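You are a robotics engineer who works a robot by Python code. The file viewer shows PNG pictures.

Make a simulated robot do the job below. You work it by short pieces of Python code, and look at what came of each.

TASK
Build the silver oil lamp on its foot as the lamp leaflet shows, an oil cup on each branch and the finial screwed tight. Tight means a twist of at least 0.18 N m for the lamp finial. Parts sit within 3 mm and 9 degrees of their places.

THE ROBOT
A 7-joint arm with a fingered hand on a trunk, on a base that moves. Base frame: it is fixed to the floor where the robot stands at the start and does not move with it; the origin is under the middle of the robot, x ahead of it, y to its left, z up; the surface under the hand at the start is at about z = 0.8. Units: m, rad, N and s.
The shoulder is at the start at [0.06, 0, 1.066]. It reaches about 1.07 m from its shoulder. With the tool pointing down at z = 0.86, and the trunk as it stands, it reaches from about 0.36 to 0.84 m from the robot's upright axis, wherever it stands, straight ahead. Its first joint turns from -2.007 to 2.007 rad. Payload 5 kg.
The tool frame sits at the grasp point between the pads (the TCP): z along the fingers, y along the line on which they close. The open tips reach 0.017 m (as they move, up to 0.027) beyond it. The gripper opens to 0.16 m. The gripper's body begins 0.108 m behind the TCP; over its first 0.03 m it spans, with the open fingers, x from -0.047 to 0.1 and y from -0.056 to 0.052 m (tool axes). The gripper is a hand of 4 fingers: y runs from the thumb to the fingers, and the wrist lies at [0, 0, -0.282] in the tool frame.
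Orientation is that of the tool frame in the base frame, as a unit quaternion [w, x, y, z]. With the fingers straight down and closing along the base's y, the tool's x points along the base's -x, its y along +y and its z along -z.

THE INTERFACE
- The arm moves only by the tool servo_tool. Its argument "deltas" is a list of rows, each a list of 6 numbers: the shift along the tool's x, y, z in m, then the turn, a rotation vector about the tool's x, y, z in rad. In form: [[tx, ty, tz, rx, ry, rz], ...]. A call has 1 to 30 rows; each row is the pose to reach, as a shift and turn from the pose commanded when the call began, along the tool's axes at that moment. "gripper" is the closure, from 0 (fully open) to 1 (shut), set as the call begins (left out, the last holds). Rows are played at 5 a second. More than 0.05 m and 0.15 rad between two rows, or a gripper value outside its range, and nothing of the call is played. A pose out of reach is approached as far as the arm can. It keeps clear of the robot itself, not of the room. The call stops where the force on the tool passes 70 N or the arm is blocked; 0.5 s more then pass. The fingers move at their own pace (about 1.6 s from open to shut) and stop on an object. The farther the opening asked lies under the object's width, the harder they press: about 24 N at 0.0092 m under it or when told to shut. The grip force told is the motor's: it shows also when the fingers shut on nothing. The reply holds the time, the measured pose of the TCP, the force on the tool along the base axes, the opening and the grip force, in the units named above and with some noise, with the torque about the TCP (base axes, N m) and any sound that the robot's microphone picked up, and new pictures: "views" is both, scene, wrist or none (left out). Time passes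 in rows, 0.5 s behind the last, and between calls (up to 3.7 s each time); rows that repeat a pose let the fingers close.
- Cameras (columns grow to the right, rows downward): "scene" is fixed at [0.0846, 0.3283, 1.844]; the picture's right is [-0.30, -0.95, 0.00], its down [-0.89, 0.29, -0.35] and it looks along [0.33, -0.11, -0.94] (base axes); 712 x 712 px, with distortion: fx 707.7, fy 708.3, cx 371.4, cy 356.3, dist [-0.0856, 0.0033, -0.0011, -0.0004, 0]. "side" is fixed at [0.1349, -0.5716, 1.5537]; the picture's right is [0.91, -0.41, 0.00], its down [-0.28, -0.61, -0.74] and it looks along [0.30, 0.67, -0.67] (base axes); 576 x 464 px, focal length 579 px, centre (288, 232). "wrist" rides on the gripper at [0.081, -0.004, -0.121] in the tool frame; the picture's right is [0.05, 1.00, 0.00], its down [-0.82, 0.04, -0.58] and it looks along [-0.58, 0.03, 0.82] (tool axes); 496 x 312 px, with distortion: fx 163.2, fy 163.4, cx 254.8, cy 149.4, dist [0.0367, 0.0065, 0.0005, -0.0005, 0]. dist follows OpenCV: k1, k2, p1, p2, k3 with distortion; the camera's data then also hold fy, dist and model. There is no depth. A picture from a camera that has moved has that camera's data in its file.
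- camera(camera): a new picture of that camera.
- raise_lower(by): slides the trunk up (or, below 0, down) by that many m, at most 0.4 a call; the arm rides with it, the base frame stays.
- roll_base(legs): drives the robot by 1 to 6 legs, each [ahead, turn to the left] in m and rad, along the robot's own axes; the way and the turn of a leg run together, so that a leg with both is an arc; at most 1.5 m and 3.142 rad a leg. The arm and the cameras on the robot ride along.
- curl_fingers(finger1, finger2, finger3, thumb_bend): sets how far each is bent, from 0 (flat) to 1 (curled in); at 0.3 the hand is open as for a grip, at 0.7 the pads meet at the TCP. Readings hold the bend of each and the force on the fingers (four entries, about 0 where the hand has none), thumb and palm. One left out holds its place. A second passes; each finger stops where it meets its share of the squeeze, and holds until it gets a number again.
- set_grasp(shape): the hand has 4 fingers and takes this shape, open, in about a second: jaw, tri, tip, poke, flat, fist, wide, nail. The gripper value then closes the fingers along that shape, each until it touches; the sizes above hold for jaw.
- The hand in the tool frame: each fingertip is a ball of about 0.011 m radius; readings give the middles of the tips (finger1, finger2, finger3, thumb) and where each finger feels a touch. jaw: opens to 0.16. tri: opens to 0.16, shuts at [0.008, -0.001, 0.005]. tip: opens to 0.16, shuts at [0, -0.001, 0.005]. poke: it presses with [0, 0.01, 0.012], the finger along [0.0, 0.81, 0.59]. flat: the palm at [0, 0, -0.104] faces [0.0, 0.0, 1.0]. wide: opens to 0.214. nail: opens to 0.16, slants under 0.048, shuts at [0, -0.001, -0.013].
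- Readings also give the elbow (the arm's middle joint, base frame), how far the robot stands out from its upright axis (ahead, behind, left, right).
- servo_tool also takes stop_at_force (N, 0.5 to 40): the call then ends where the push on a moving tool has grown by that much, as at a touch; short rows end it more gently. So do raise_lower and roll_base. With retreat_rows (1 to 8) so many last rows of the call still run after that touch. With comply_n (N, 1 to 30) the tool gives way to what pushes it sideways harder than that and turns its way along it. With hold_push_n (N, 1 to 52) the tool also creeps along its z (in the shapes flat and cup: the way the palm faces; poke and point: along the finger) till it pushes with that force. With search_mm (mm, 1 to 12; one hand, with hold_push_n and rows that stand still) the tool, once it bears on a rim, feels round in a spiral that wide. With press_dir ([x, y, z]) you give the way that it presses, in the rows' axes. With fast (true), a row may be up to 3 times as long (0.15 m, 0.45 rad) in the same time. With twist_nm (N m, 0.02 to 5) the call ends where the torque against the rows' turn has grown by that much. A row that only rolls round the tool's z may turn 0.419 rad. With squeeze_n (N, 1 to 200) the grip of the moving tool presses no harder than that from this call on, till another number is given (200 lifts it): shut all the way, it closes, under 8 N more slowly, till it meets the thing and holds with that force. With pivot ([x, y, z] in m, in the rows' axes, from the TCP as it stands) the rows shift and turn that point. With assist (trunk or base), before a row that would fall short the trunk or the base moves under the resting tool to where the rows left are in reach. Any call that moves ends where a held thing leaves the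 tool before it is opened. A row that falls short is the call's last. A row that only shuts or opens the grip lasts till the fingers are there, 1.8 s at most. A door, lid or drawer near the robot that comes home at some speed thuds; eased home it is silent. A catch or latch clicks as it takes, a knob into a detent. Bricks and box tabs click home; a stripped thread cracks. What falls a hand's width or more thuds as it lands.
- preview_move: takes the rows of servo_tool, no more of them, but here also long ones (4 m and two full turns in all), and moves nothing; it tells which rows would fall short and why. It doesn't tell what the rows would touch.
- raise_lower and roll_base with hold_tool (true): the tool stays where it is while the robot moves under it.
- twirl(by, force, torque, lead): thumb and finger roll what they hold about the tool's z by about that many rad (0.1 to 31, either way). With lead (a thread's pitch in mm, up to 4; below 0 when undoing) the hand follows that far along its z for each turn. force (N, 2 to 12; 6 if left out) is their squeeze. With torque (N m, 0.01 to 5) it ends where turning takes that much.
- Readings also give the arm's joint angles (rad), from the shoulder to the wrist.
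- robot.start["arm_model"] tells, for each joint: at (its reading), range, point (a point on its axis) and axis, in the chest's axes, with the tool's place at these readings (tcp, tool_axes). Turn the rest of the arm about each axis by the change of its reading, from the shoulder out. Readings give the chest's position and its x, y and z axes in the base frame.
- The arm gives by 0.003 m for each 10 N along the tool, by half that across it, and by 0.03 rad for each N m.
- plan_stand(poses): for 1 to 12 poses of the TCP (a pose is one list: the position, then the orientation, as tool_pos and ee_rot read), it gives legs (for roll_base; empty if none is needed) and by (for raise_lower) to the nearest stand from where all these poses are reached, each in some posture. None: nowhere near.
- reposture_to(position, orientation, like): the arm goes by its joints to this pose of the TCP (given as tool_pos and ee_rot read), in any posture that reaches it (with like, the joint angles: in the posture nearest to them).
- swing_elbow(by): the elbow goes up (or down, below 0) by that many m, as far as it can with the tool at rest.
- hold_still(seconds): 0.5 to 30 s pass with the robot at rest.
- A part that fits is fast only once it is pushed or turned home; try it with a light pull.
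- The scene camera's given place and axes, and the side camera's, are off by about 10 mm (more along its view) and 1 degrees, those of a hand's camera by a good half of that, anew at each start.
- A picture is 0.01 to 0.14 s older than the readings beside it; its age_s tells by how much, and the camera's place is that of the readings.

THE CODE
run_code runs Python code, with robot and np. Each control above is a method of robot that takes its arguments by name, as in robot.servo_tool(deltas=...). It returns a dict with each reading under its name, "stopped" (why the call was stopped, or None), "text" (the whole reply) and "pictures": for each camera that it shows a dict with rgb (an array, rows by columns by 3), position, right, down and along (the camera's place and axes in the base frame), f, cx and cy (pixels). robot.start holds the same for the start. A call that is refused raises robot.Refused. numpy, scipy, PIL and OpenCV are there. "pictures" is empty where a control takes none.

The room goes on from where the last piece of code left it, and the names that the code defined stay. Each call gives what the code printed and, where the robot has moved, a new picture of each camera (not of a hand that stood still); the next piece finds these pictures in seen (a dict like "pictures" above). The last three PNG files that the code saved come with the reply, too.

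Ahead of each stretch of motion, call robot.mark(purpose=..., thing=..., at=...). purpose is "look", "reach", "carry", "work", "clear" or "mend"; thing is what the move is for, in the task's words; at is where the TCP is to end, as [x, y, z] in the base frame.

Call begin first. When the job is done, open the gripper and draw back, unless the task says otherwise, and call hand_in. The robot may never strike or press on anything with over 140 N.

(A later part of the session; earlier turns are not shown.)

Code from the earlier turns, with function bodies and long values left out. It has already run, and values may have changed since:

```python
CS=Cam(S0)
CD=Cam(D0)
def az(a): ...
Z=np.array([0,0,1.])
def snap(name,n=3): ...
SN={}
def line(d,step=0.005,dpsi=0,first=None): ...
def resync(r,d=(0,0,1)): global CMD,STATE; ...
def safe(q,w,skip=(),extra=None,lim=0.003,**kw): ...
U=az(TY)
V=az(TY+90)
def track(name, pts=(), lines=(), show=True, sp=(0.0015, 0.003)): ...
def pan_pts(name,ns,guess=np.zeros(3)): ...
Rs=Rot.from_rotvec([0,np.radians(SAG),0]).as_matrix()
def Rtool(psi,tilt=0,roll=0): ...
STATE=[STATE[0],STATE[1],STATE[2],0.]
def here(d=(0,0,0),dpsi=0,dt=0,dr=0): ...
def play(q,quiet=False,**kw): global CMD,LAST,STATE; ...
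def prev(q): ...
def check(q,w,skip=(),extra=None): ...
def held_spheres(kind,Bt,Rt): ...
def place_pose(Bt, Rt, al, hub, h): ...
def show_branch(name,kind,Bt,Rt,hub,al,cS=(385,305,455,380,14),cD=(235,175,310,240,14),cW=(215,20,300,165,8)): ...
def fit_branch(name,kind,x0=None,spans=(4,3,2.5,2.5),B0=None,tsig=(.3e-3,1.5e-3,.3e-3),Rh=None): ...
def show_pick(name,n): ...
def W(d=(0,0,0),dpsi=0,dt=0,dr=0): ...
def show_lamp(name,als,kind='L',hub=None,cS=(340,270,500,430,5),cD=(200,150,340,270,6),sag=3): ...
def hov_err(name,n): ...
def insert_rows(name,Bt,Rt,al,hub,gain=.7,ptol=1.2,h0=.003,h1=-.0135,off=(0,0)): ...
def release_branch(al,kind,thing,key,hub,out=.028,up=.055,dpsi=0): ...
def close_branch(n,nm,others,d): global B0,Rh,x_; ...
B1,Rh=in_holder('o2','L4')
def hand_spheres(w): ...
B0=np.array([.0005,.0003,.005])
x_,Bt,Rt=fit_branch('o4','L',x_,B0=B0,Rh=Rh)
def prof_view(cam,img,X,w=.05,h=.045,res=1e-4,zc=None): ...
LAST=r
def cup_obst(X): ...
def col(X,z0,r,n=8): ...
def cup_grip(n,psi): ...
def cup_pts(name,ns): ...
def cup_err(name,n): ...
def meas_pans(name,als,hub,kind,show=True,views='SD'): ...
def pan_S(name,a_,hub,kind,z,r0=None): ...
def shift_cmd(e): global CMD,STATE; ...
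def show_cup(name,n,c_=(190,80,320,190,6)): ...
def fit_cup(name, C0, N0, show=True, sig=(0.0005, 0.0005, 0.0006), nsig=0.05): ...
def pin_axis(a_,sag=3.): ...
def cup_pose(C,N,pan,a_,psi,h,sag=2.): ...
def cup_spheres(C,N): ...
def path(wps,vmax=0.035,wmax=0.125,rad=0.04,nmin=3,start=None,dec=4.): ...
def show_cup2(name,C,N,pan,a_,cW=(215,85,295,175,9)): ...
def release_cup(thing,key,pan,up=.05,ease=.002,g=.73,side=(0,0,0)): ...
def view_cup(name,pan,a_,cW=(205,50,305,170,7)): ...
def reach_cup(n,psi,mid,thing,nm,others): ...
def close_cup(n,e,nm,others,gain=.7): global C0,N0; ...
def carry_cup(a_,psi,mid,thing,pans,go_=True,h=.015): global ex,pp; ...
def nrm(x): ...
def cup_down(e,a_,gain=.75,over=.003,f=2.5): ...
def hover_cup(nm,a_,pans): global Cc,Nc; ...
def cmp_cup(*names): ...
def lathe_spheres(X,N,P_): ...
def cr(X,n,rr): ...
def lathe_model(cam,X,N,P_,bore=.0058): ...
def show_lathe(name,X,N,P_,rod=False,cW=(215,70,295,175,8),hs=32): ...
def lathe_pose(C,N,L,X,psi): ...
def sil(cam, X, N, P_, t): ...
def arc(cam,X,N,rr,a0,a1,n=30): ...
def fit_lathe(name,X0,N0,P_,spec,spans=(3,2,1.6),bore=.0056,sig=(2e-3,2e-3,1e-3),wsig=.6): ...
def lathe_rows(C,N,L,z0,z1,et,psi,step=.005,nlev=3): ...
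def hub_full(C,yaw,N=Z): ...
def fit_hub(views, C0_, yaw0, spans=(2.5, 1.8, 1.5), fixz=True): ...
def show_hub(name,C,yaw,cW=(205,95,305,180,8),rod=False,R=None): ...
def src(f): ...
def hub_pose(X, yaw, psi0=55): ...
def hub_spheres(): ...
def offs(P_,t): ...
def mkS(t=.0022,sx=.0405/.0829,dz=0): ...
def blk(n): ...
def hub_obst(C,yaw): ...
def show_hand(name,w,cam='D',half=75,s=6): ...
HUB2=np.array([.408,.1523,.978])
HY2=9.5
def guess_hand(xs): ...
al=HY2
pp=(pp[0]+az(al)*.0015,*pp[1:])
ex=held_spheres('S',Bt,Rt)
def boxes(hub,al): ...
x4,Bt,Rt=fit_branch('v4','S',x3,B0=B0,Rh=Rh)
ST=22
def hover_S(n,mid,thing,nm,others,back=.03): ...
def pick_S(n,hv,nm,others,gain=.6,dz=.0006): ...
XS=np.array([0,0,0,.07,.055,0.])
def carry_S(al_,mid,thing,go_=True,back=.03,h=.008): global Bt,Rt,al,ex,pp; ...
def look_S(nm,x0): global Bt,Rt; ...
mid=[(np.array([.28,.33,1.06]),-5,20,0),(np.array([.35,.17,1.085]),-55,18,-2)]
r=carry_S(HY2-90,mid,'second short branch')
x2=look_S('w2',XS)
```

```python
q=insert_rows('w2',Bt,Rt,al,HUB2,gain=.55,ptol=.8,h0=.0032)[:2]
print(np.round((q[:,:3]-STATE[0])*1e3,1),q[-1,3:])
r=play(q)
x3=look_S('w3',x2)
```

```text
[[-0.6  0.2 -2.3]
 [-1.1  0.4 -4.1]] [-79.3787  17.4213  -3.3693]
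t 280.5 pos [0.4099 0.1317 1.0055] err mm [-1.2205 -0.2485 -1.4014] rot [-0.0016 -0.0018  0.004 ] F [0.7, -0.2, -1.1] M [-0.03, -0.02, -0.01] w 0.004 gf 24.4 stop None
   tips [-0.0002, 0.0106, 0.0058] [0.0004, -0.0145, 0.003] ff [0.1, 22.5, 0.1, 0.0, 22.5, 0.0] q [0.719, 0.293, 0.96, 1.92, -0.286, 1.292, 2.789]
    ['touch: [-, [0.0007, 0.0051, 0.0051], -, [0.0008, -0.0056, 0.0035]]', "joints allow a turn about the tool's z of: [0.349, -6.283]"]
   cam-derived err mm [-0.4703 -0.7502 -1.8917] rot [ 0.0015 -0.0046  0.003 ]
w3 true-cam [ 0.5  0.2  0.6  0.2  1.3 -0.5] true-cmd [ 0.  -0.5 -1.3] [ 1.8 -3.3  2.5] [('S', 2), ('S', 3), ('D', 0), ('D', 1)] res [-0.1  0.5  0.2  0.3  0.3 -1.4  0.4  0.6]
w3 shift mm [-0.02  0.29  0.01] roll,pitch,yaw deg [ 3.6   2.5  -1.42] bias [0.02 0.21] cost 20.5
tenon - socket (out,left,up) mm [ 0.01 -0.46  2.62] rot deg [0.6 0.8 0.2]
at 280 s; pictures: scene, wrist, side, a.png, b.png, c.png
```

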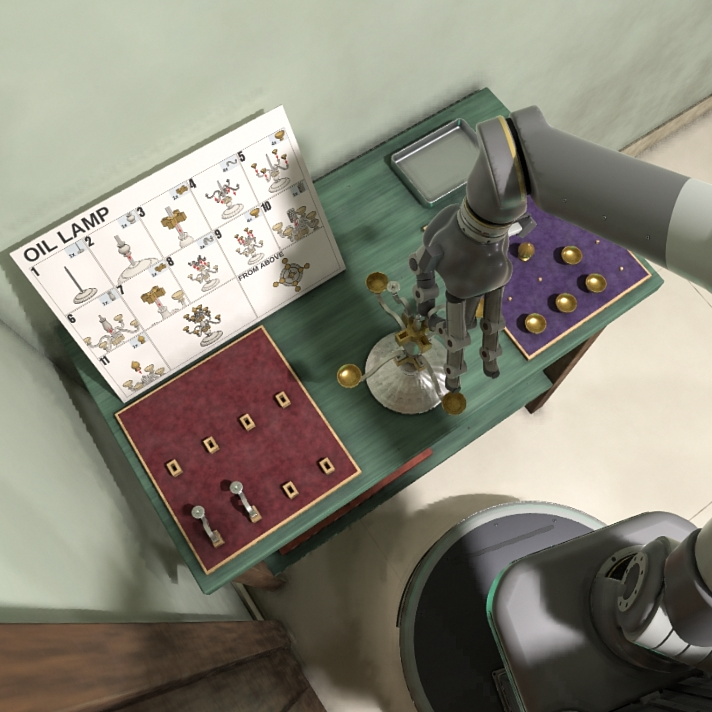

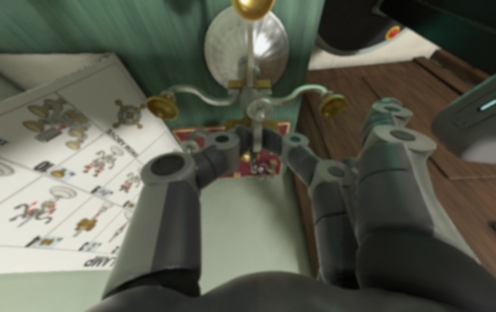

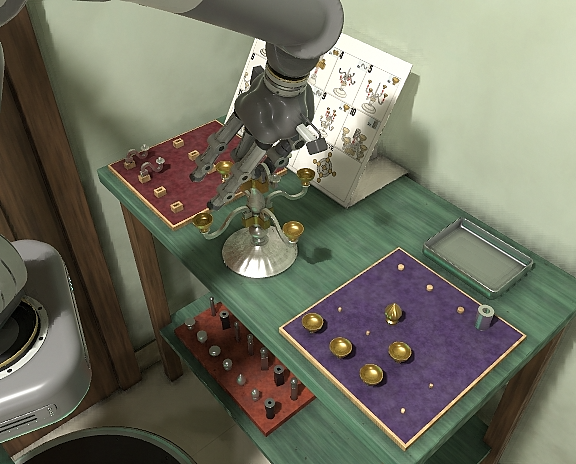

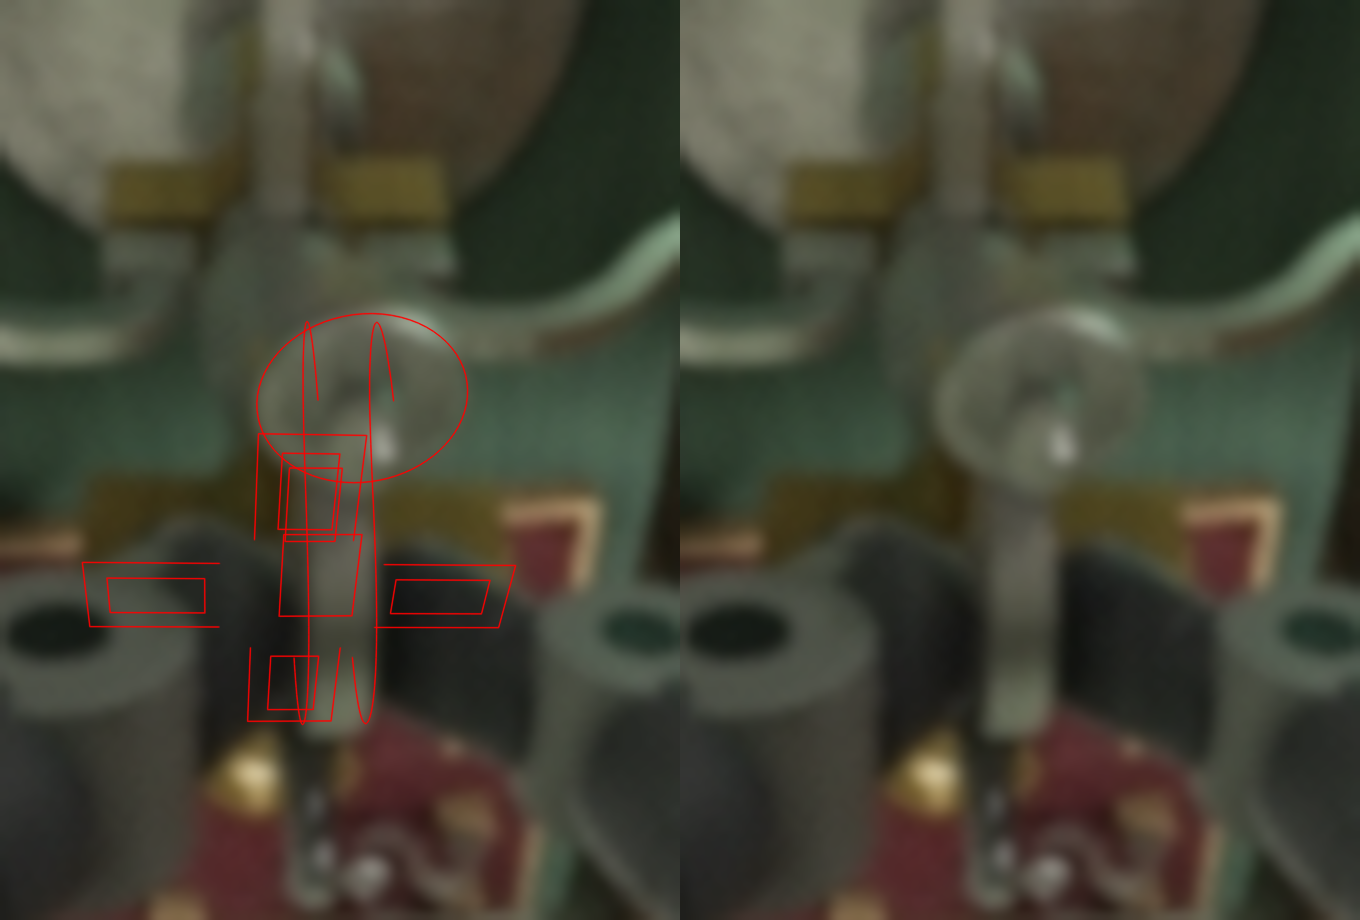

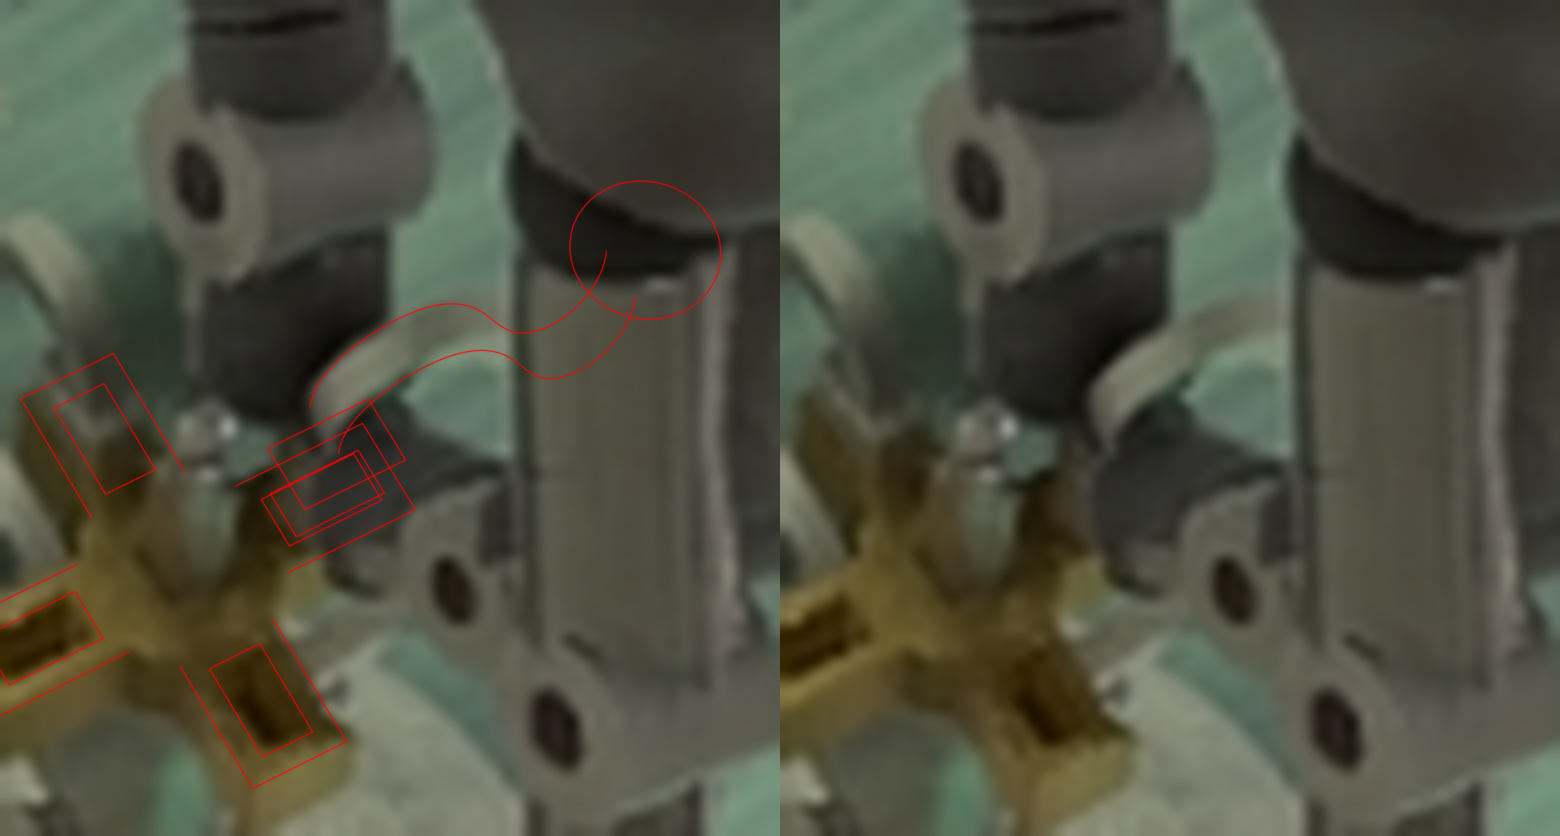

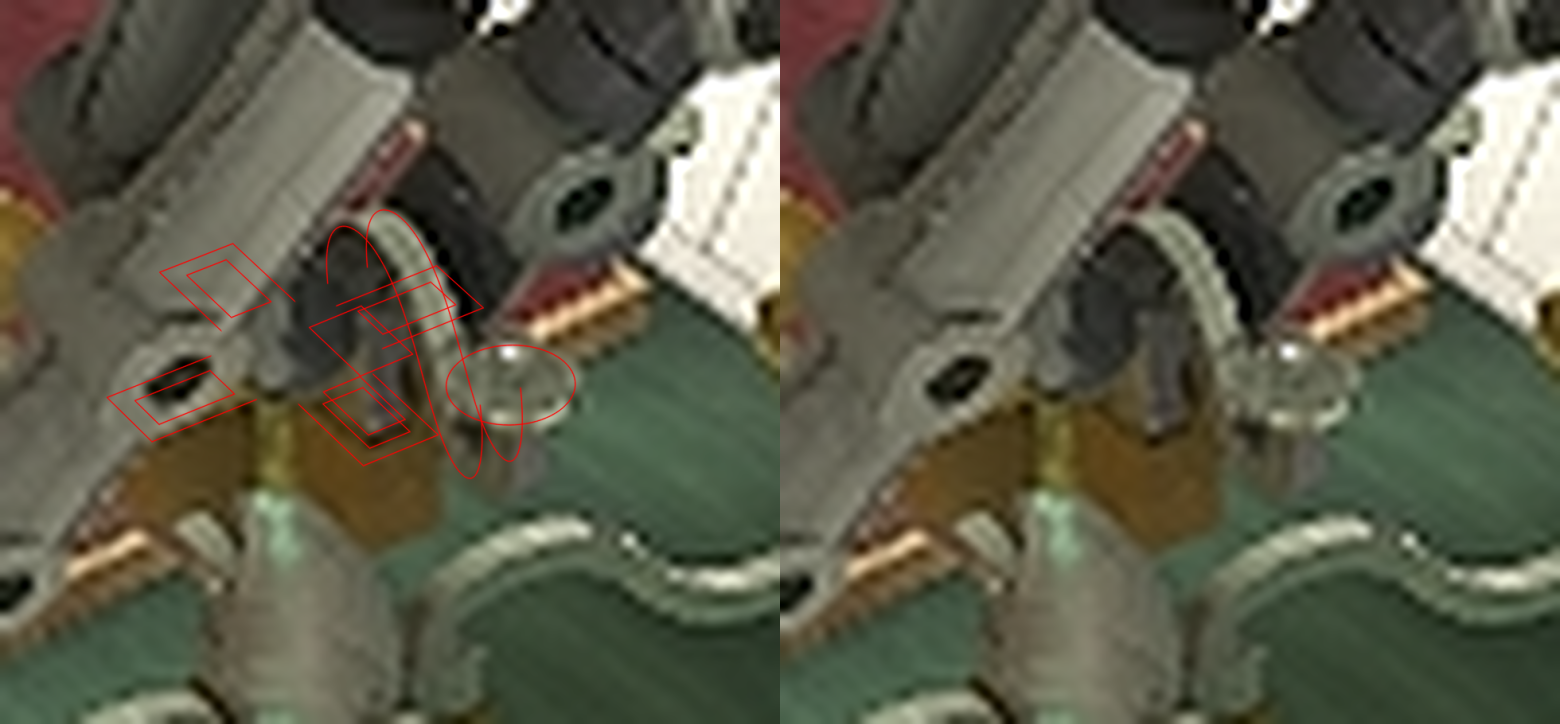

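```python
def push_in(name,f=4,gain=.5,h1=-.0135):
    p,R=SN[name]['T']; ten=p+R@(Bt+Rt@Rs@np.array([0,0,-.0195])); e=ten-(HUB2+az(al)*.0198); lat=np.r_[e[:2],0]
    r=play(line(-Z*(e[2]-h1),.0033,first=-lat*gain),stop_at_force=f)
    if r['stopped']: resync(r)
    return r
push_in('w3'); x4=look_S('w4',x3)
```

```text
t 282.3 pos [0.4115 0.131  0.9916] err mm [ 0.1532 -0.9896  0.8202] rot [-0.0016 -0.0018  0.004 ] F [0.7, -0.8, 1.2] M [0.03, 0.01, 0.01] w 0.0042 gf 24.1 stop stopped in row 5: the force on the tool changed by as much as was asked; the commanded pose now lies on the row's line, as far along as the tool got
   tips [-0.0002, 0.0106, 0.0058] [0.0004, -0.0145, 0.003] ff [0.0, 23.2, 0.0, 0.1, 23.5, 0.0] q [0.7, 0.314, 0.942, 1.937, -0.286, 1.25, 2.808]
    ['touch: [-, [-0.0004, 0.0033, 0.005], -, [0.0005, -0.0051, 0.0042]]', "joints allow a turn about the tool's z of: [0.175, -6.283]", "stopped in row 5: the force on the tool changed by as much as was asked; the commanded pose now lies on the row's line, as far along as the tool got"]
   cam-derived err mm [-0.5013 -1.0165  1.5793] rot [-0.0004 -0.0027  0.0014]
w4 true-cam [ 0.2  0.2 -0.8 -0.2  0.   0.3] true-cmd [-0.3 -0.8 -0.8] [-0.6 -2.6  1.7] [('S', 2), ('S', 3), ('D', 0), ('D', 1)] res [ 0.4  0.1 -0.4 -0.6 -0.4 -0.3 -0.   0.5]
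w4 shift mm [ 0.05  1.44 -0.07] roll,pitch,yaw deg [ 7.66  2.77 -2.35] bias [0.16 0.24] cost 19.8
tenon - socket (out,left,up) mm [  0.27   1.92 -11.55] rot deg [ 4.7  0.9 -0.6]
at 282 s; pictures: scene, wrist, side, a.png, b.png, c.png
```

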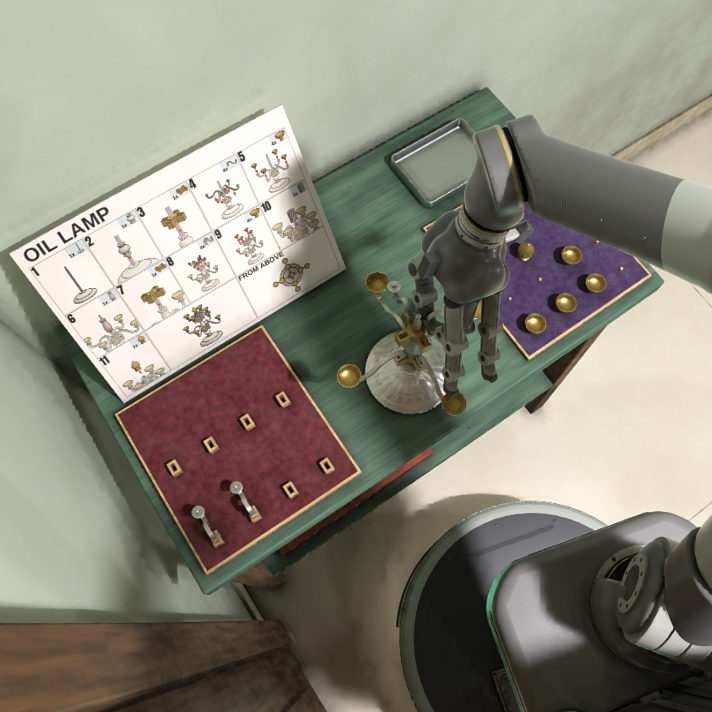

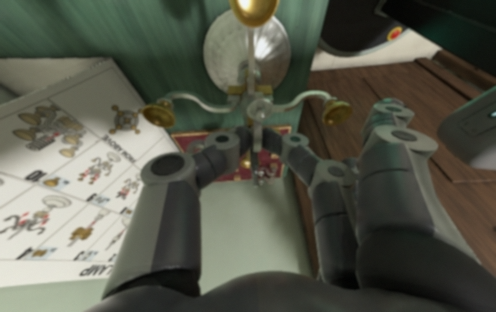

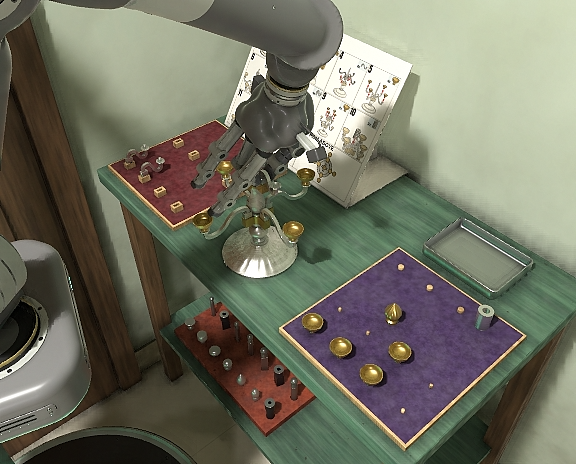

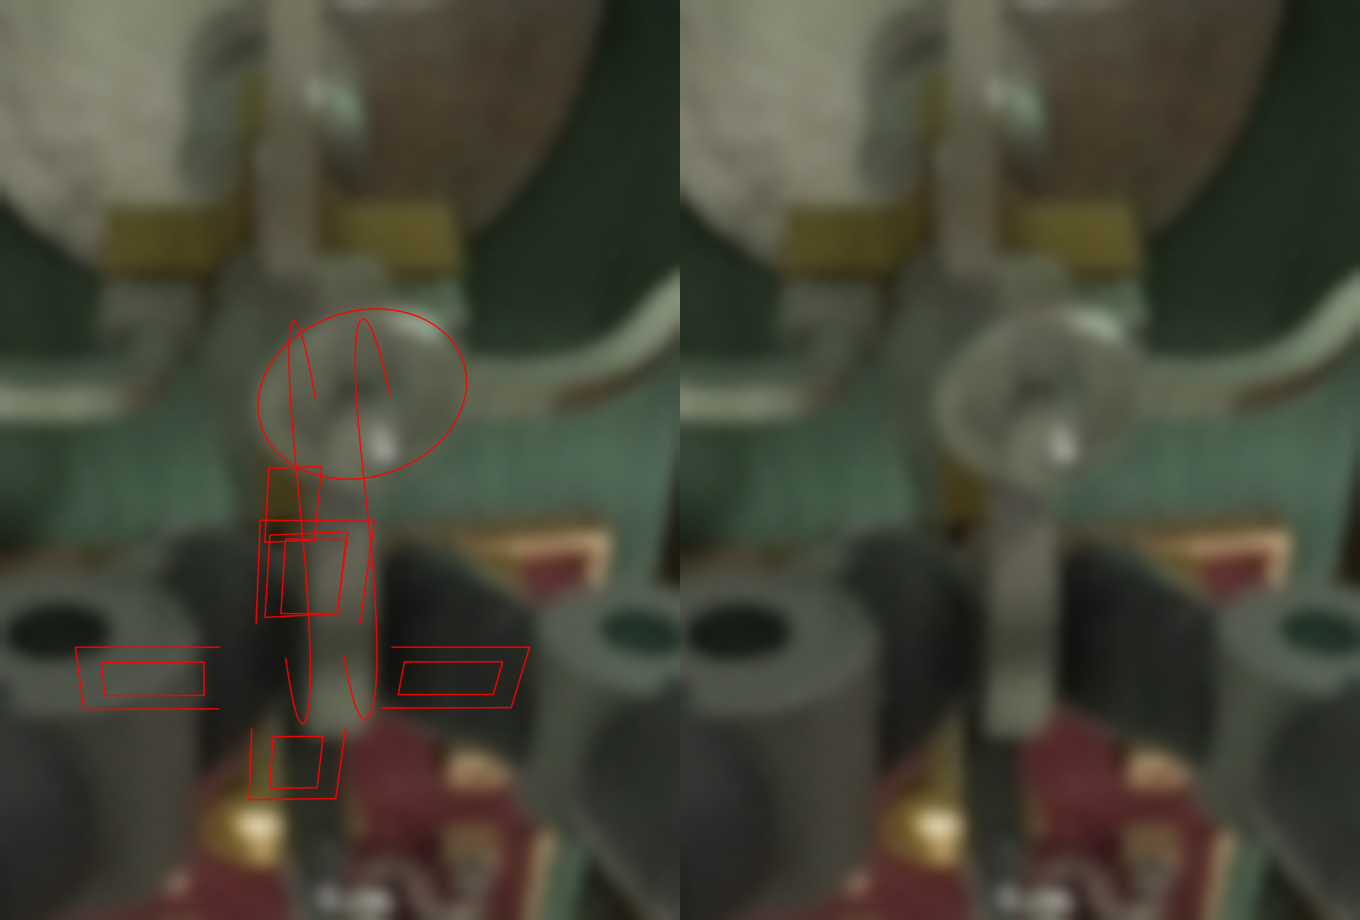

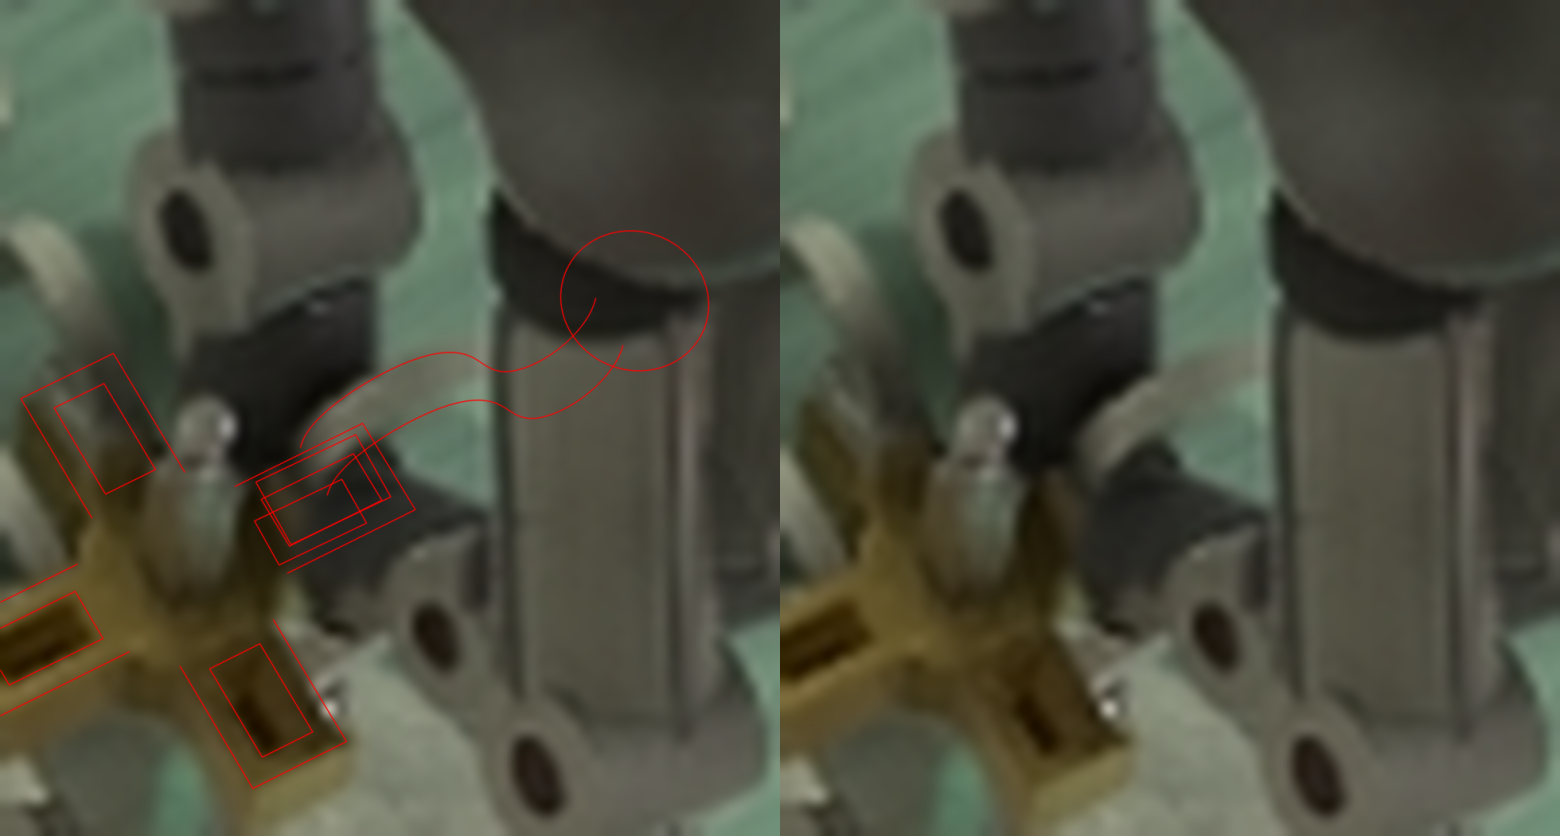

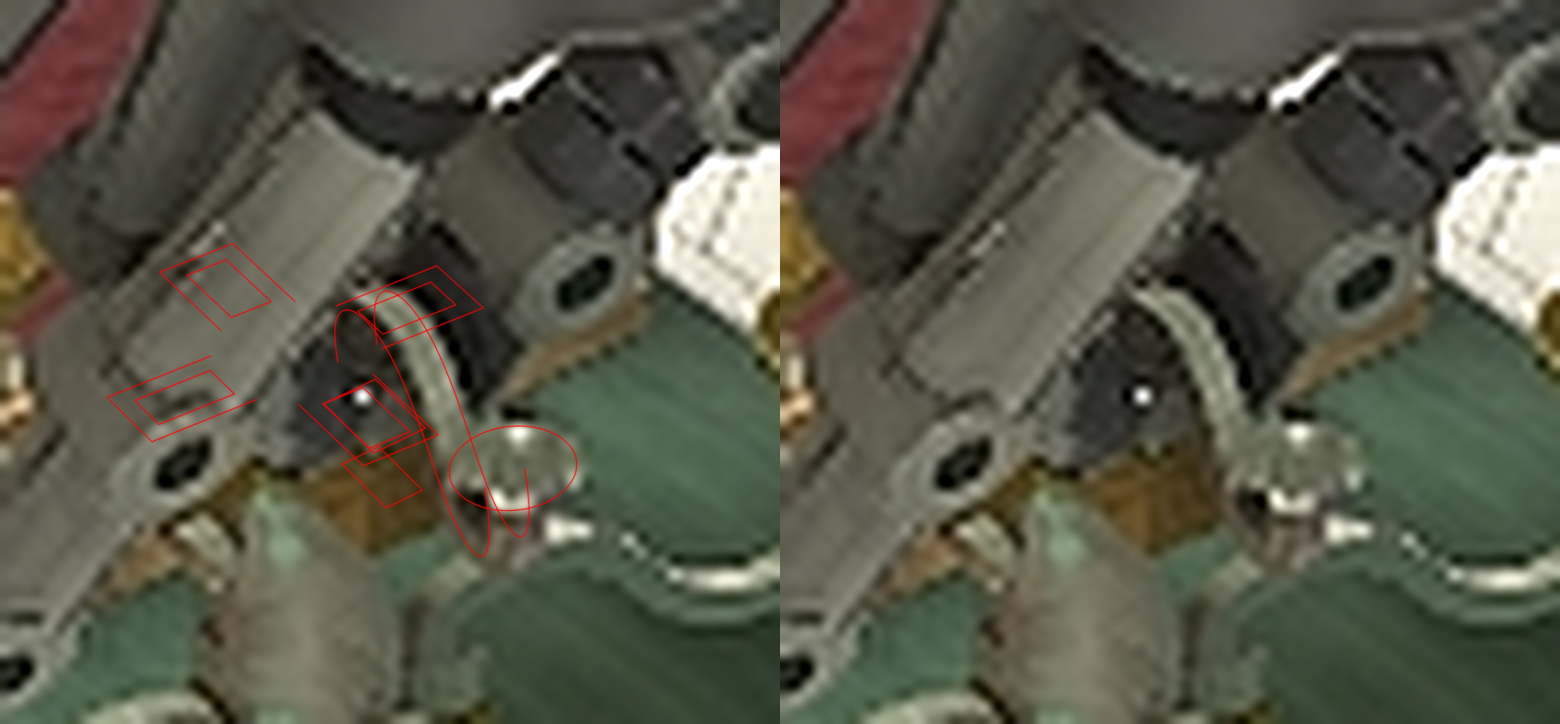

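```python
release_branch(al,'S','second short branch','T3',HUB2,out=.012,up=.068)
hover_S('S3',[(np.array([.35,.20,1.09]),-45,20,0),(np.array([.28,.38,1.04]),5,ST,0)],'third short branch','x0',['S4'],back=.01)
show_lamp('x0',[HY2,HY2-90],'S',HUB2,cS=(370,275,470,375,7),cD=(220,140,310,220,8))
```

```text
9 rows; every row is in reach {'rod': (0.0154, [0.0, 0.026, 0.005], [0.411, 0.132, 0.992]), 'hub2': (0.0053, [0.0, -0.028, 0.005], [0.411, 0.132, 0.992]), 'T0': (0.0022, [0.0, -0.028, 0.005], [0.411, 0.132, 0.992]), 'T3': (0.0096, [0.0, 0.026, 0.005], [0.411, 0.132, 0.992])}
t 285.4 pos [0.4119 0.1214 1.0588] err mm [-1.4274  1.2458 -1.5591] rot [-0.0014  0.0035 -0.0002] F [0.2, -0.2, -0.3] M [-0.01, 0.0, 0.02] w 0.0312 gf 0.1 stop None
   tips [0.0006, 0.0261, 0.0055] [0.0001, -0.0282, 0.0046] ff [0.0, 0.1, 0.0, 0.0, 0.0, 0.1] q [0.785, 0.201, 0.955, 1.859, -0.229, 1.436, 2.642]
    ["joints allow a turn about the tool's z of: [0.349, -6.283]"]
   cam-derived err mm [-0.6885 -0.2542 -0.7427] rot [-0.0031  0.0002  0.0015]
19 rows; every row is in reach {'S3': (0.0135, [0.0, 0.026, 0.005], [0.269, 0.445, 0.867])}
t 289.5 pos [0.2673 0.4449 0.8647] err mm [-1.3148 -0.538  -2.2065] rot [-0.0034 -0.0004  0.0009] F [0.2, -0.6, 0.2] M [-0.01, -0.03, 0.02] w 0.0312 gf 0.1 stop None
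   tips [0.0006, 0.0261, 0.0055] [0.0001, -0.0282, 0.0046] ff [0.1, 0.0, 0.0, 0.0, 0.0, 0.0] q [-0.257, 0.967, 0.991, 1.524, -0.963, 1.566, 2.136]
    ["joints allow a turn about the tool's z of: [2.793, -5.236]"]
   cam-derived err mm [-2.0467 -1.5839 -0.2336] rot [0.002  0.0034 0.0002]
S3 [-1.5 -1. ] 0.33 0.14
S4 [-1.7 -0.3] 0.81 0.32
x0 true-cam [ 0.8  0.7 -0.9 -1.1  0.7  0. ] true-cmd [-1.2 -0.9 -1.2] [0.9 4.2 0.2] [('S', 3), ('S', 4)] res [ 0.1 -0.3  0.2  0.5 -0.2 -0.   0.3  0. ]
pinch - block (u,v,z) mm [-1.45 -0.47 26.84] angles [15.8 22.2  0.1]
at 290 s; pictures: scene, wrist, side, a.png, b.png, c.png
```

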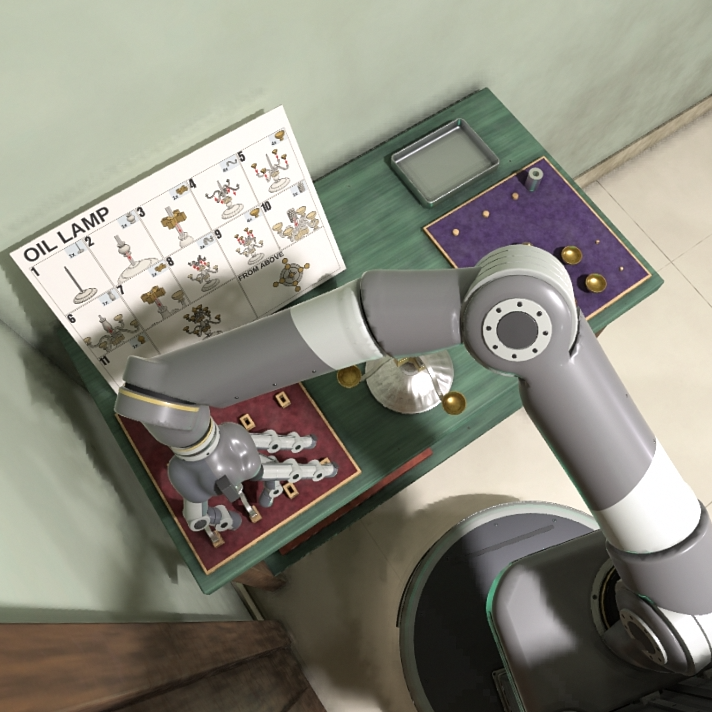

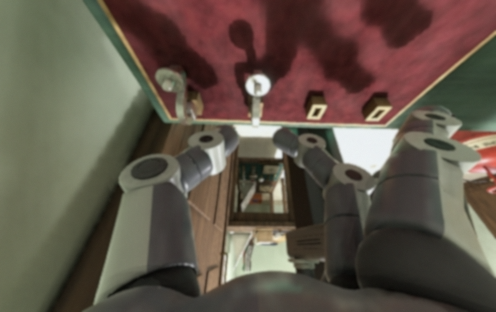

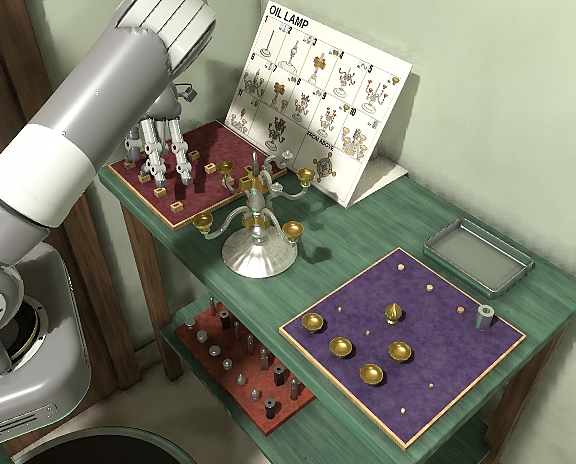

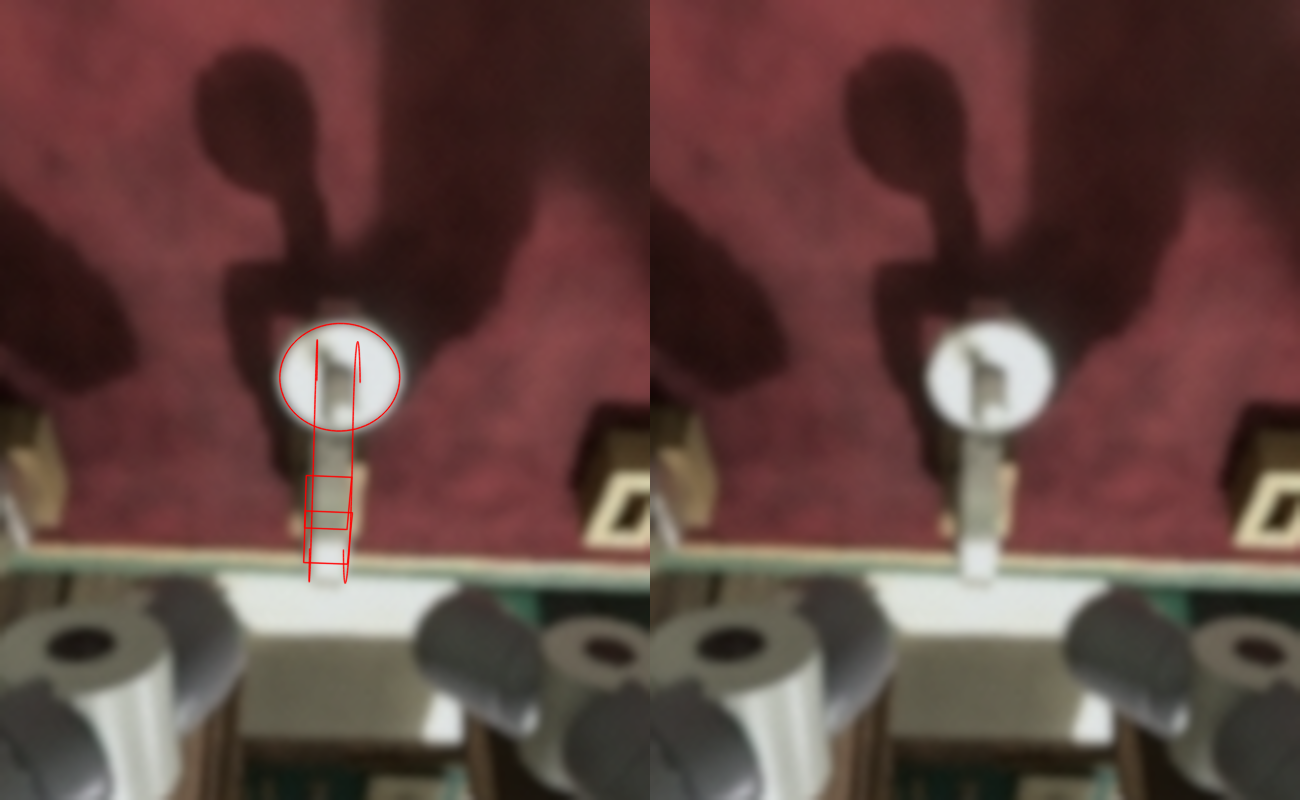

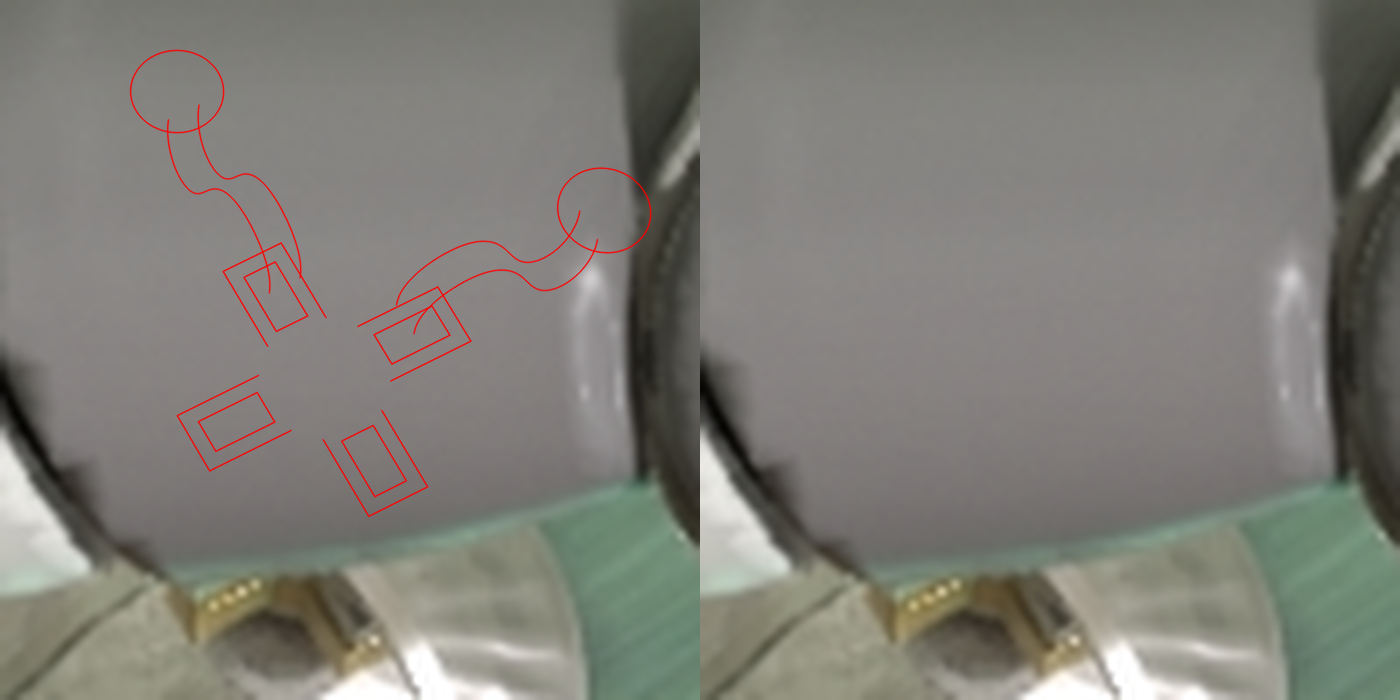

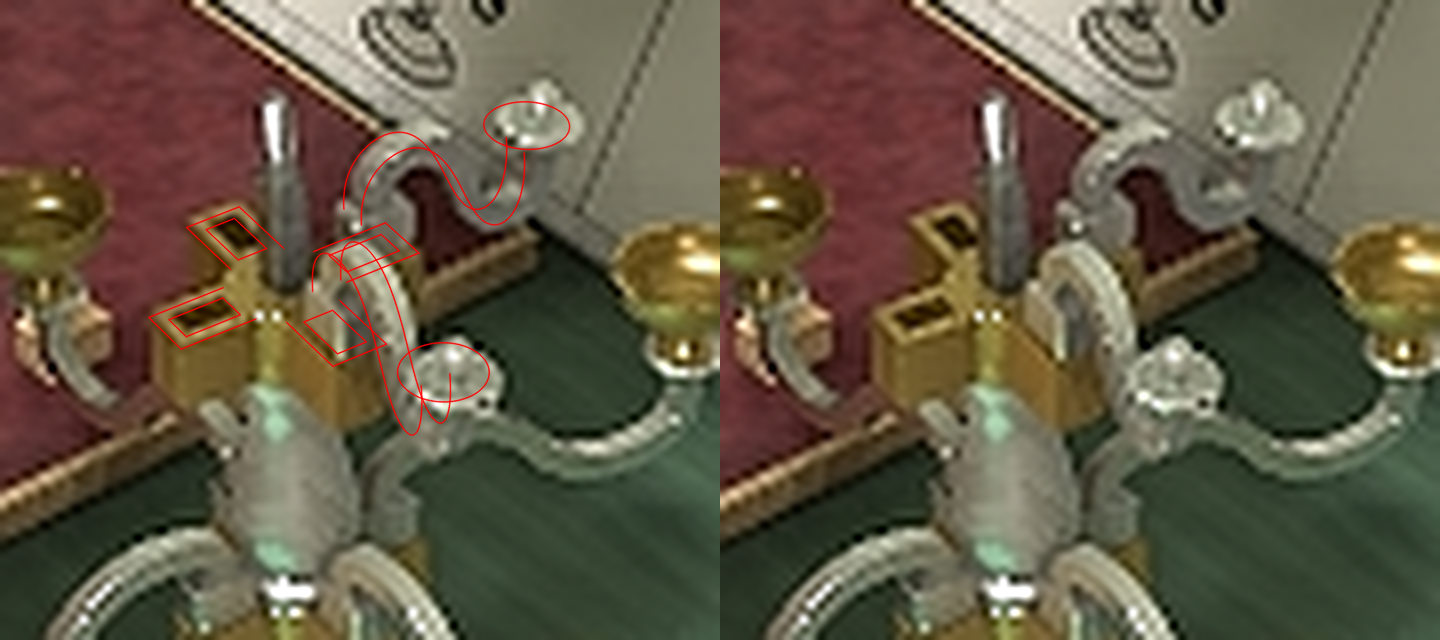

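```python
pick_S('S3','x0','x1',['S4']); print(B0,x_,LAST['elbow'])
mid=[(np.array([.29,.36,1.04]),70,19,0),(np.array([.34,.22,1.085]),160,17,-3)]
carry_S(HY2+180,mid,'',go_=False,back=0)
```

```text
6 rows; every row is in reach {'S4': (0.0035, [0.0, -0.042, -0.017], [0.269, 0.446, 0.841])}
t 290.9 pos [0.2677 0.4466 0.8388] err mm [-1.6736  0.6532 -1.8651] rot [-0.0034 -0.0004  0.0009] F [0.0, 0.3, -0.8] M [-0.03, 0.02, 0.01] w 0.0312 gf 0.0 stop None
   tips [0.0006, 0.0261, 0.0055] [0.0001, -0.0282, 0.0046] ff [0.1, 0.1, 0.0, 0.0, 0.0, 0.1] q [-0.272, 1.0, 0.965, 1.525, -0.965, 1.52, 2.154]
    ["joints allow a turn about the tool's z of: [2.793, -5.236]"]
   cam-derived err mm [-0.769   1.2761 -0.0714] rot [ 0.0003  0.0013 -0.0008]
S3 [0.4 0.4] 0.35 0.19
S4 [0.5 0.4] 1.03 0.31
x1a true-cam [-0.8 -0.6 -0.5  0.8  0.  -0.1] true-cmd [-1.6  0.6 -0.6] [ 1.   1.3 -0.8] [('S', 3)] res [-0.2  0.1 -0.1  0.1]
at block [-0.52  1.33  1.15]
t 294.0 pos [0.2681 0.4467 0.838 ] err mm [-1.6201  1.2099 -2.6651] rot [-0.0034 -0.0004  0.0009] F [0.3, -1.8, 0.0] M [-0.04, -0.01, 0.02] w 0.0061 gf 24.2 stop None
   tips [0.0004, 0.0097, 0.0055] [0.0007, -0.0154, 0.0026] ff [0.0, 21.2, 0.0, 0.1, 19.3, 0.0] q [-0.271, 1.0, 0.963, 1.527, -0.965, 1.517, 2.154]
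    ['mean force: [0.01, -1.94, -0.13]', 'touch: [-, [0.0001, 0.0033, 0.0063], -, [0.0002, -0.0051, 0.0035]]', "joints allow a turn about the tool's z of: [2.793, -5.236]"]
   cam-derived err mm [-1.0548  0.065  -2.2677] rot [ 0.0006 -0.0003  0.0001]
S4 [0.7 0.4] 0.89 0.46
x1b true-cam [ 0.  -0.1 -0.2  0.4  0.2 -0.1] true-cmd [-1.  -0.  -2.4] [ 1.  -0.1 -0. ] [('S', 3)] res [-0.1  0.1]
B1 [-0.      0.0003  0.0044] [0.0012 0.0016 0.0059]
x1b shift mm [ 0.1   0.85 -0.08] roll,pitch,yaw deg [ 0.41  1.73 -0.38] bias [-0.03  0.31] cost 9.5
pinch - block (u,v,z) mm [ 0.1  -0.01 -0.67] angles [15.8 22.   0.1]
[0.0006 0.0003 0.0051] [ 0.0001  0.0008 -0.0001  0.0071  0.0303 -0.0067] [0.2944, 0.1182, 1.2603]
Traceback (most recent call last):
  File "code167", line 3, in <module>
    carry_S(HY2+180,mid,'',go_=False,back=0)
    ~~~~~~~^^^^^^^^^^^^^^^^^^^^^^^^^^^^^^^^^
  File "code162", line 7, in carry_S
    if not go_: print(pp,len(q),prev(q),check(q,.009,extra=ex)); return
                                ~~~~^^^
  File "code56", line 30, in prev
    def prev(q): return robot.preview_move(deltas=rows_of(poses_of(q)))['text'].split('\n')[0]
                        ~~~~~~~~~~~~~~~~~~^^^^^^^^^^^^^^^^^^^^^^^^^^^^^
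Refused: the rows must be a list of 1 to 30 entries
at 294 s; pictures: scene, wrist, side, a.png
```

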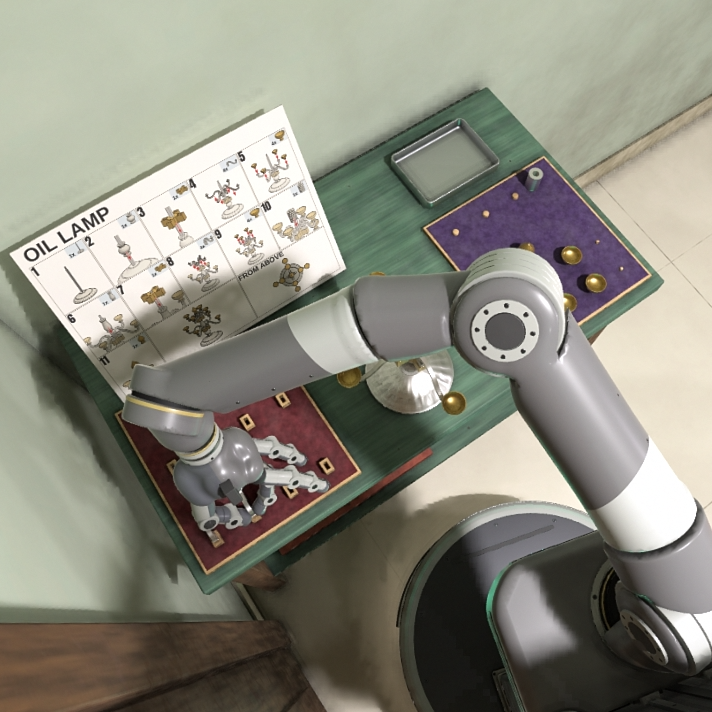

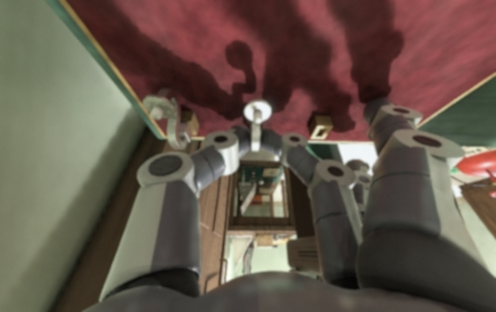

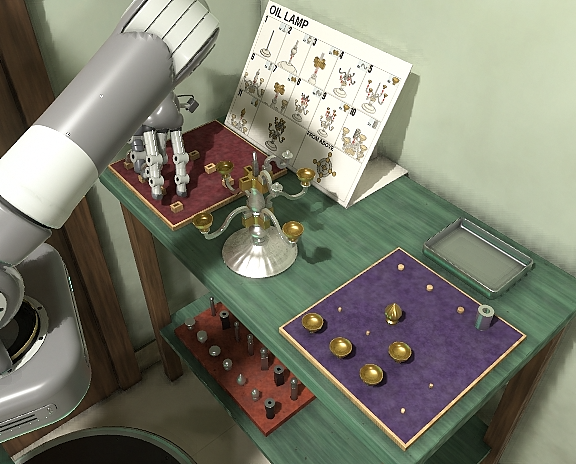

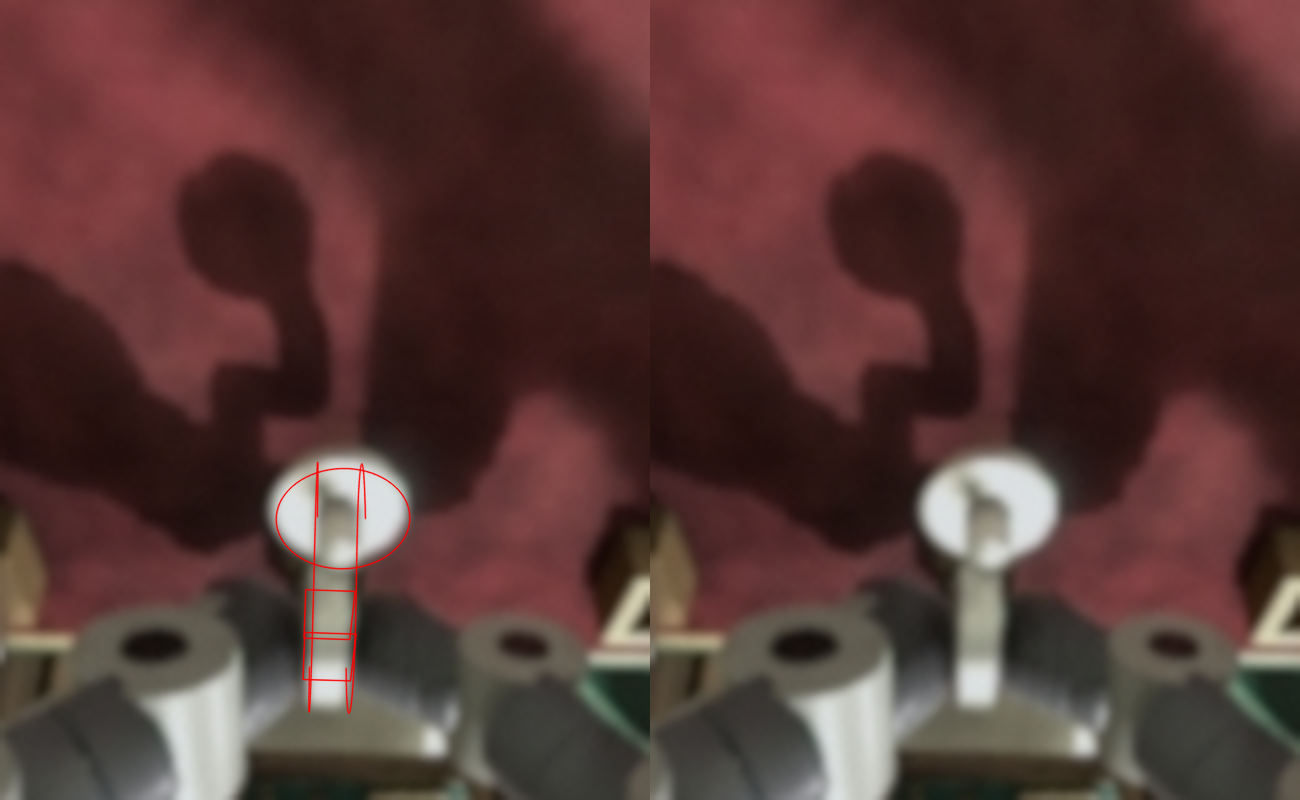

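```python
B0=np.array([.0009,.0003,.0055])
def carry_S(al_,mid,thing,go_=True,h=.008):
    global Bt,Rt,al,pp,ex
    al=al_; Bt,Rt=guess_hand(XS); pp=place_pose(Bt,Rt,al,HUB2,h); pp=(pp[0]+az(al)*.0005,*pp[1:])
    ex=held_spheres('S',Bt,Rt); p0=STATE[0].copy(); st=(p0+Z*.017,*STATE[1:])
    q=np.vstack([[here(Z*.006),here(Z*.017)],path(mid+[(pp[0]+az(al)*.02+Z*.055,pp[1]-8,*pp[2:]),(pp[0]+Z*.015+az(al)*.003,*pp[1:]),pp],vmax=.04,wmax=.143,rad=.05,start=st)])
    if not go_: print(pp,len(q),prev(q[:30]),check(q,.009,extra=ex)); return q
    robot.mark(purpose='carry',thing=thing,at=list(map(float,pp[0]-Z*.02)))
    return safe(q,.009,extra=ex)
XS=np.array([0,0,0,.06,.047,-.015])
p0=STATE[0].copy()
mid=[(p0+Z*.07-V*.005,20,21,0),(np.array([.28,.37,1.02]),75,18,0),(np.array([.33,.23,1.08]),150,17,-3)]
q=carry_S(HY2+180,mid,'',go_=False)
# room to the left wall along the way (wrist and hand)
print(max(((x[:3]+Rtool(*x[3:])@np.array(t))@V) for x in q for t in([0,0,-.282],[0,.135,0],[.1,0,-.12],[0,-.08,-.05])))
```

```text
(array([0.3874, 0.1482, 1.011 ]), np.float64(190.11855174745642), np.float64(16.60517866133067), np.float64(-3.432687367196973)) 28 every row is in reach {'S4': (0.0151, [0.0, -0.037, -0.025], [0.27, 0.445, 0.847]), 'rod': (0.0078, [0.0, 0.0, 0.009], [0.387, 0.148, 1.011]), 'hub2': (0.0068, [0.006, -0.001, 0.021], [0.387, 0.148, 1.011]), 'T3': (0.005, [0.0, -0.018, 0.005], [0.387, 0.148, 1.011])}
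0.4352191359218846
at 294 s; pictures: scene, wrist, side
```

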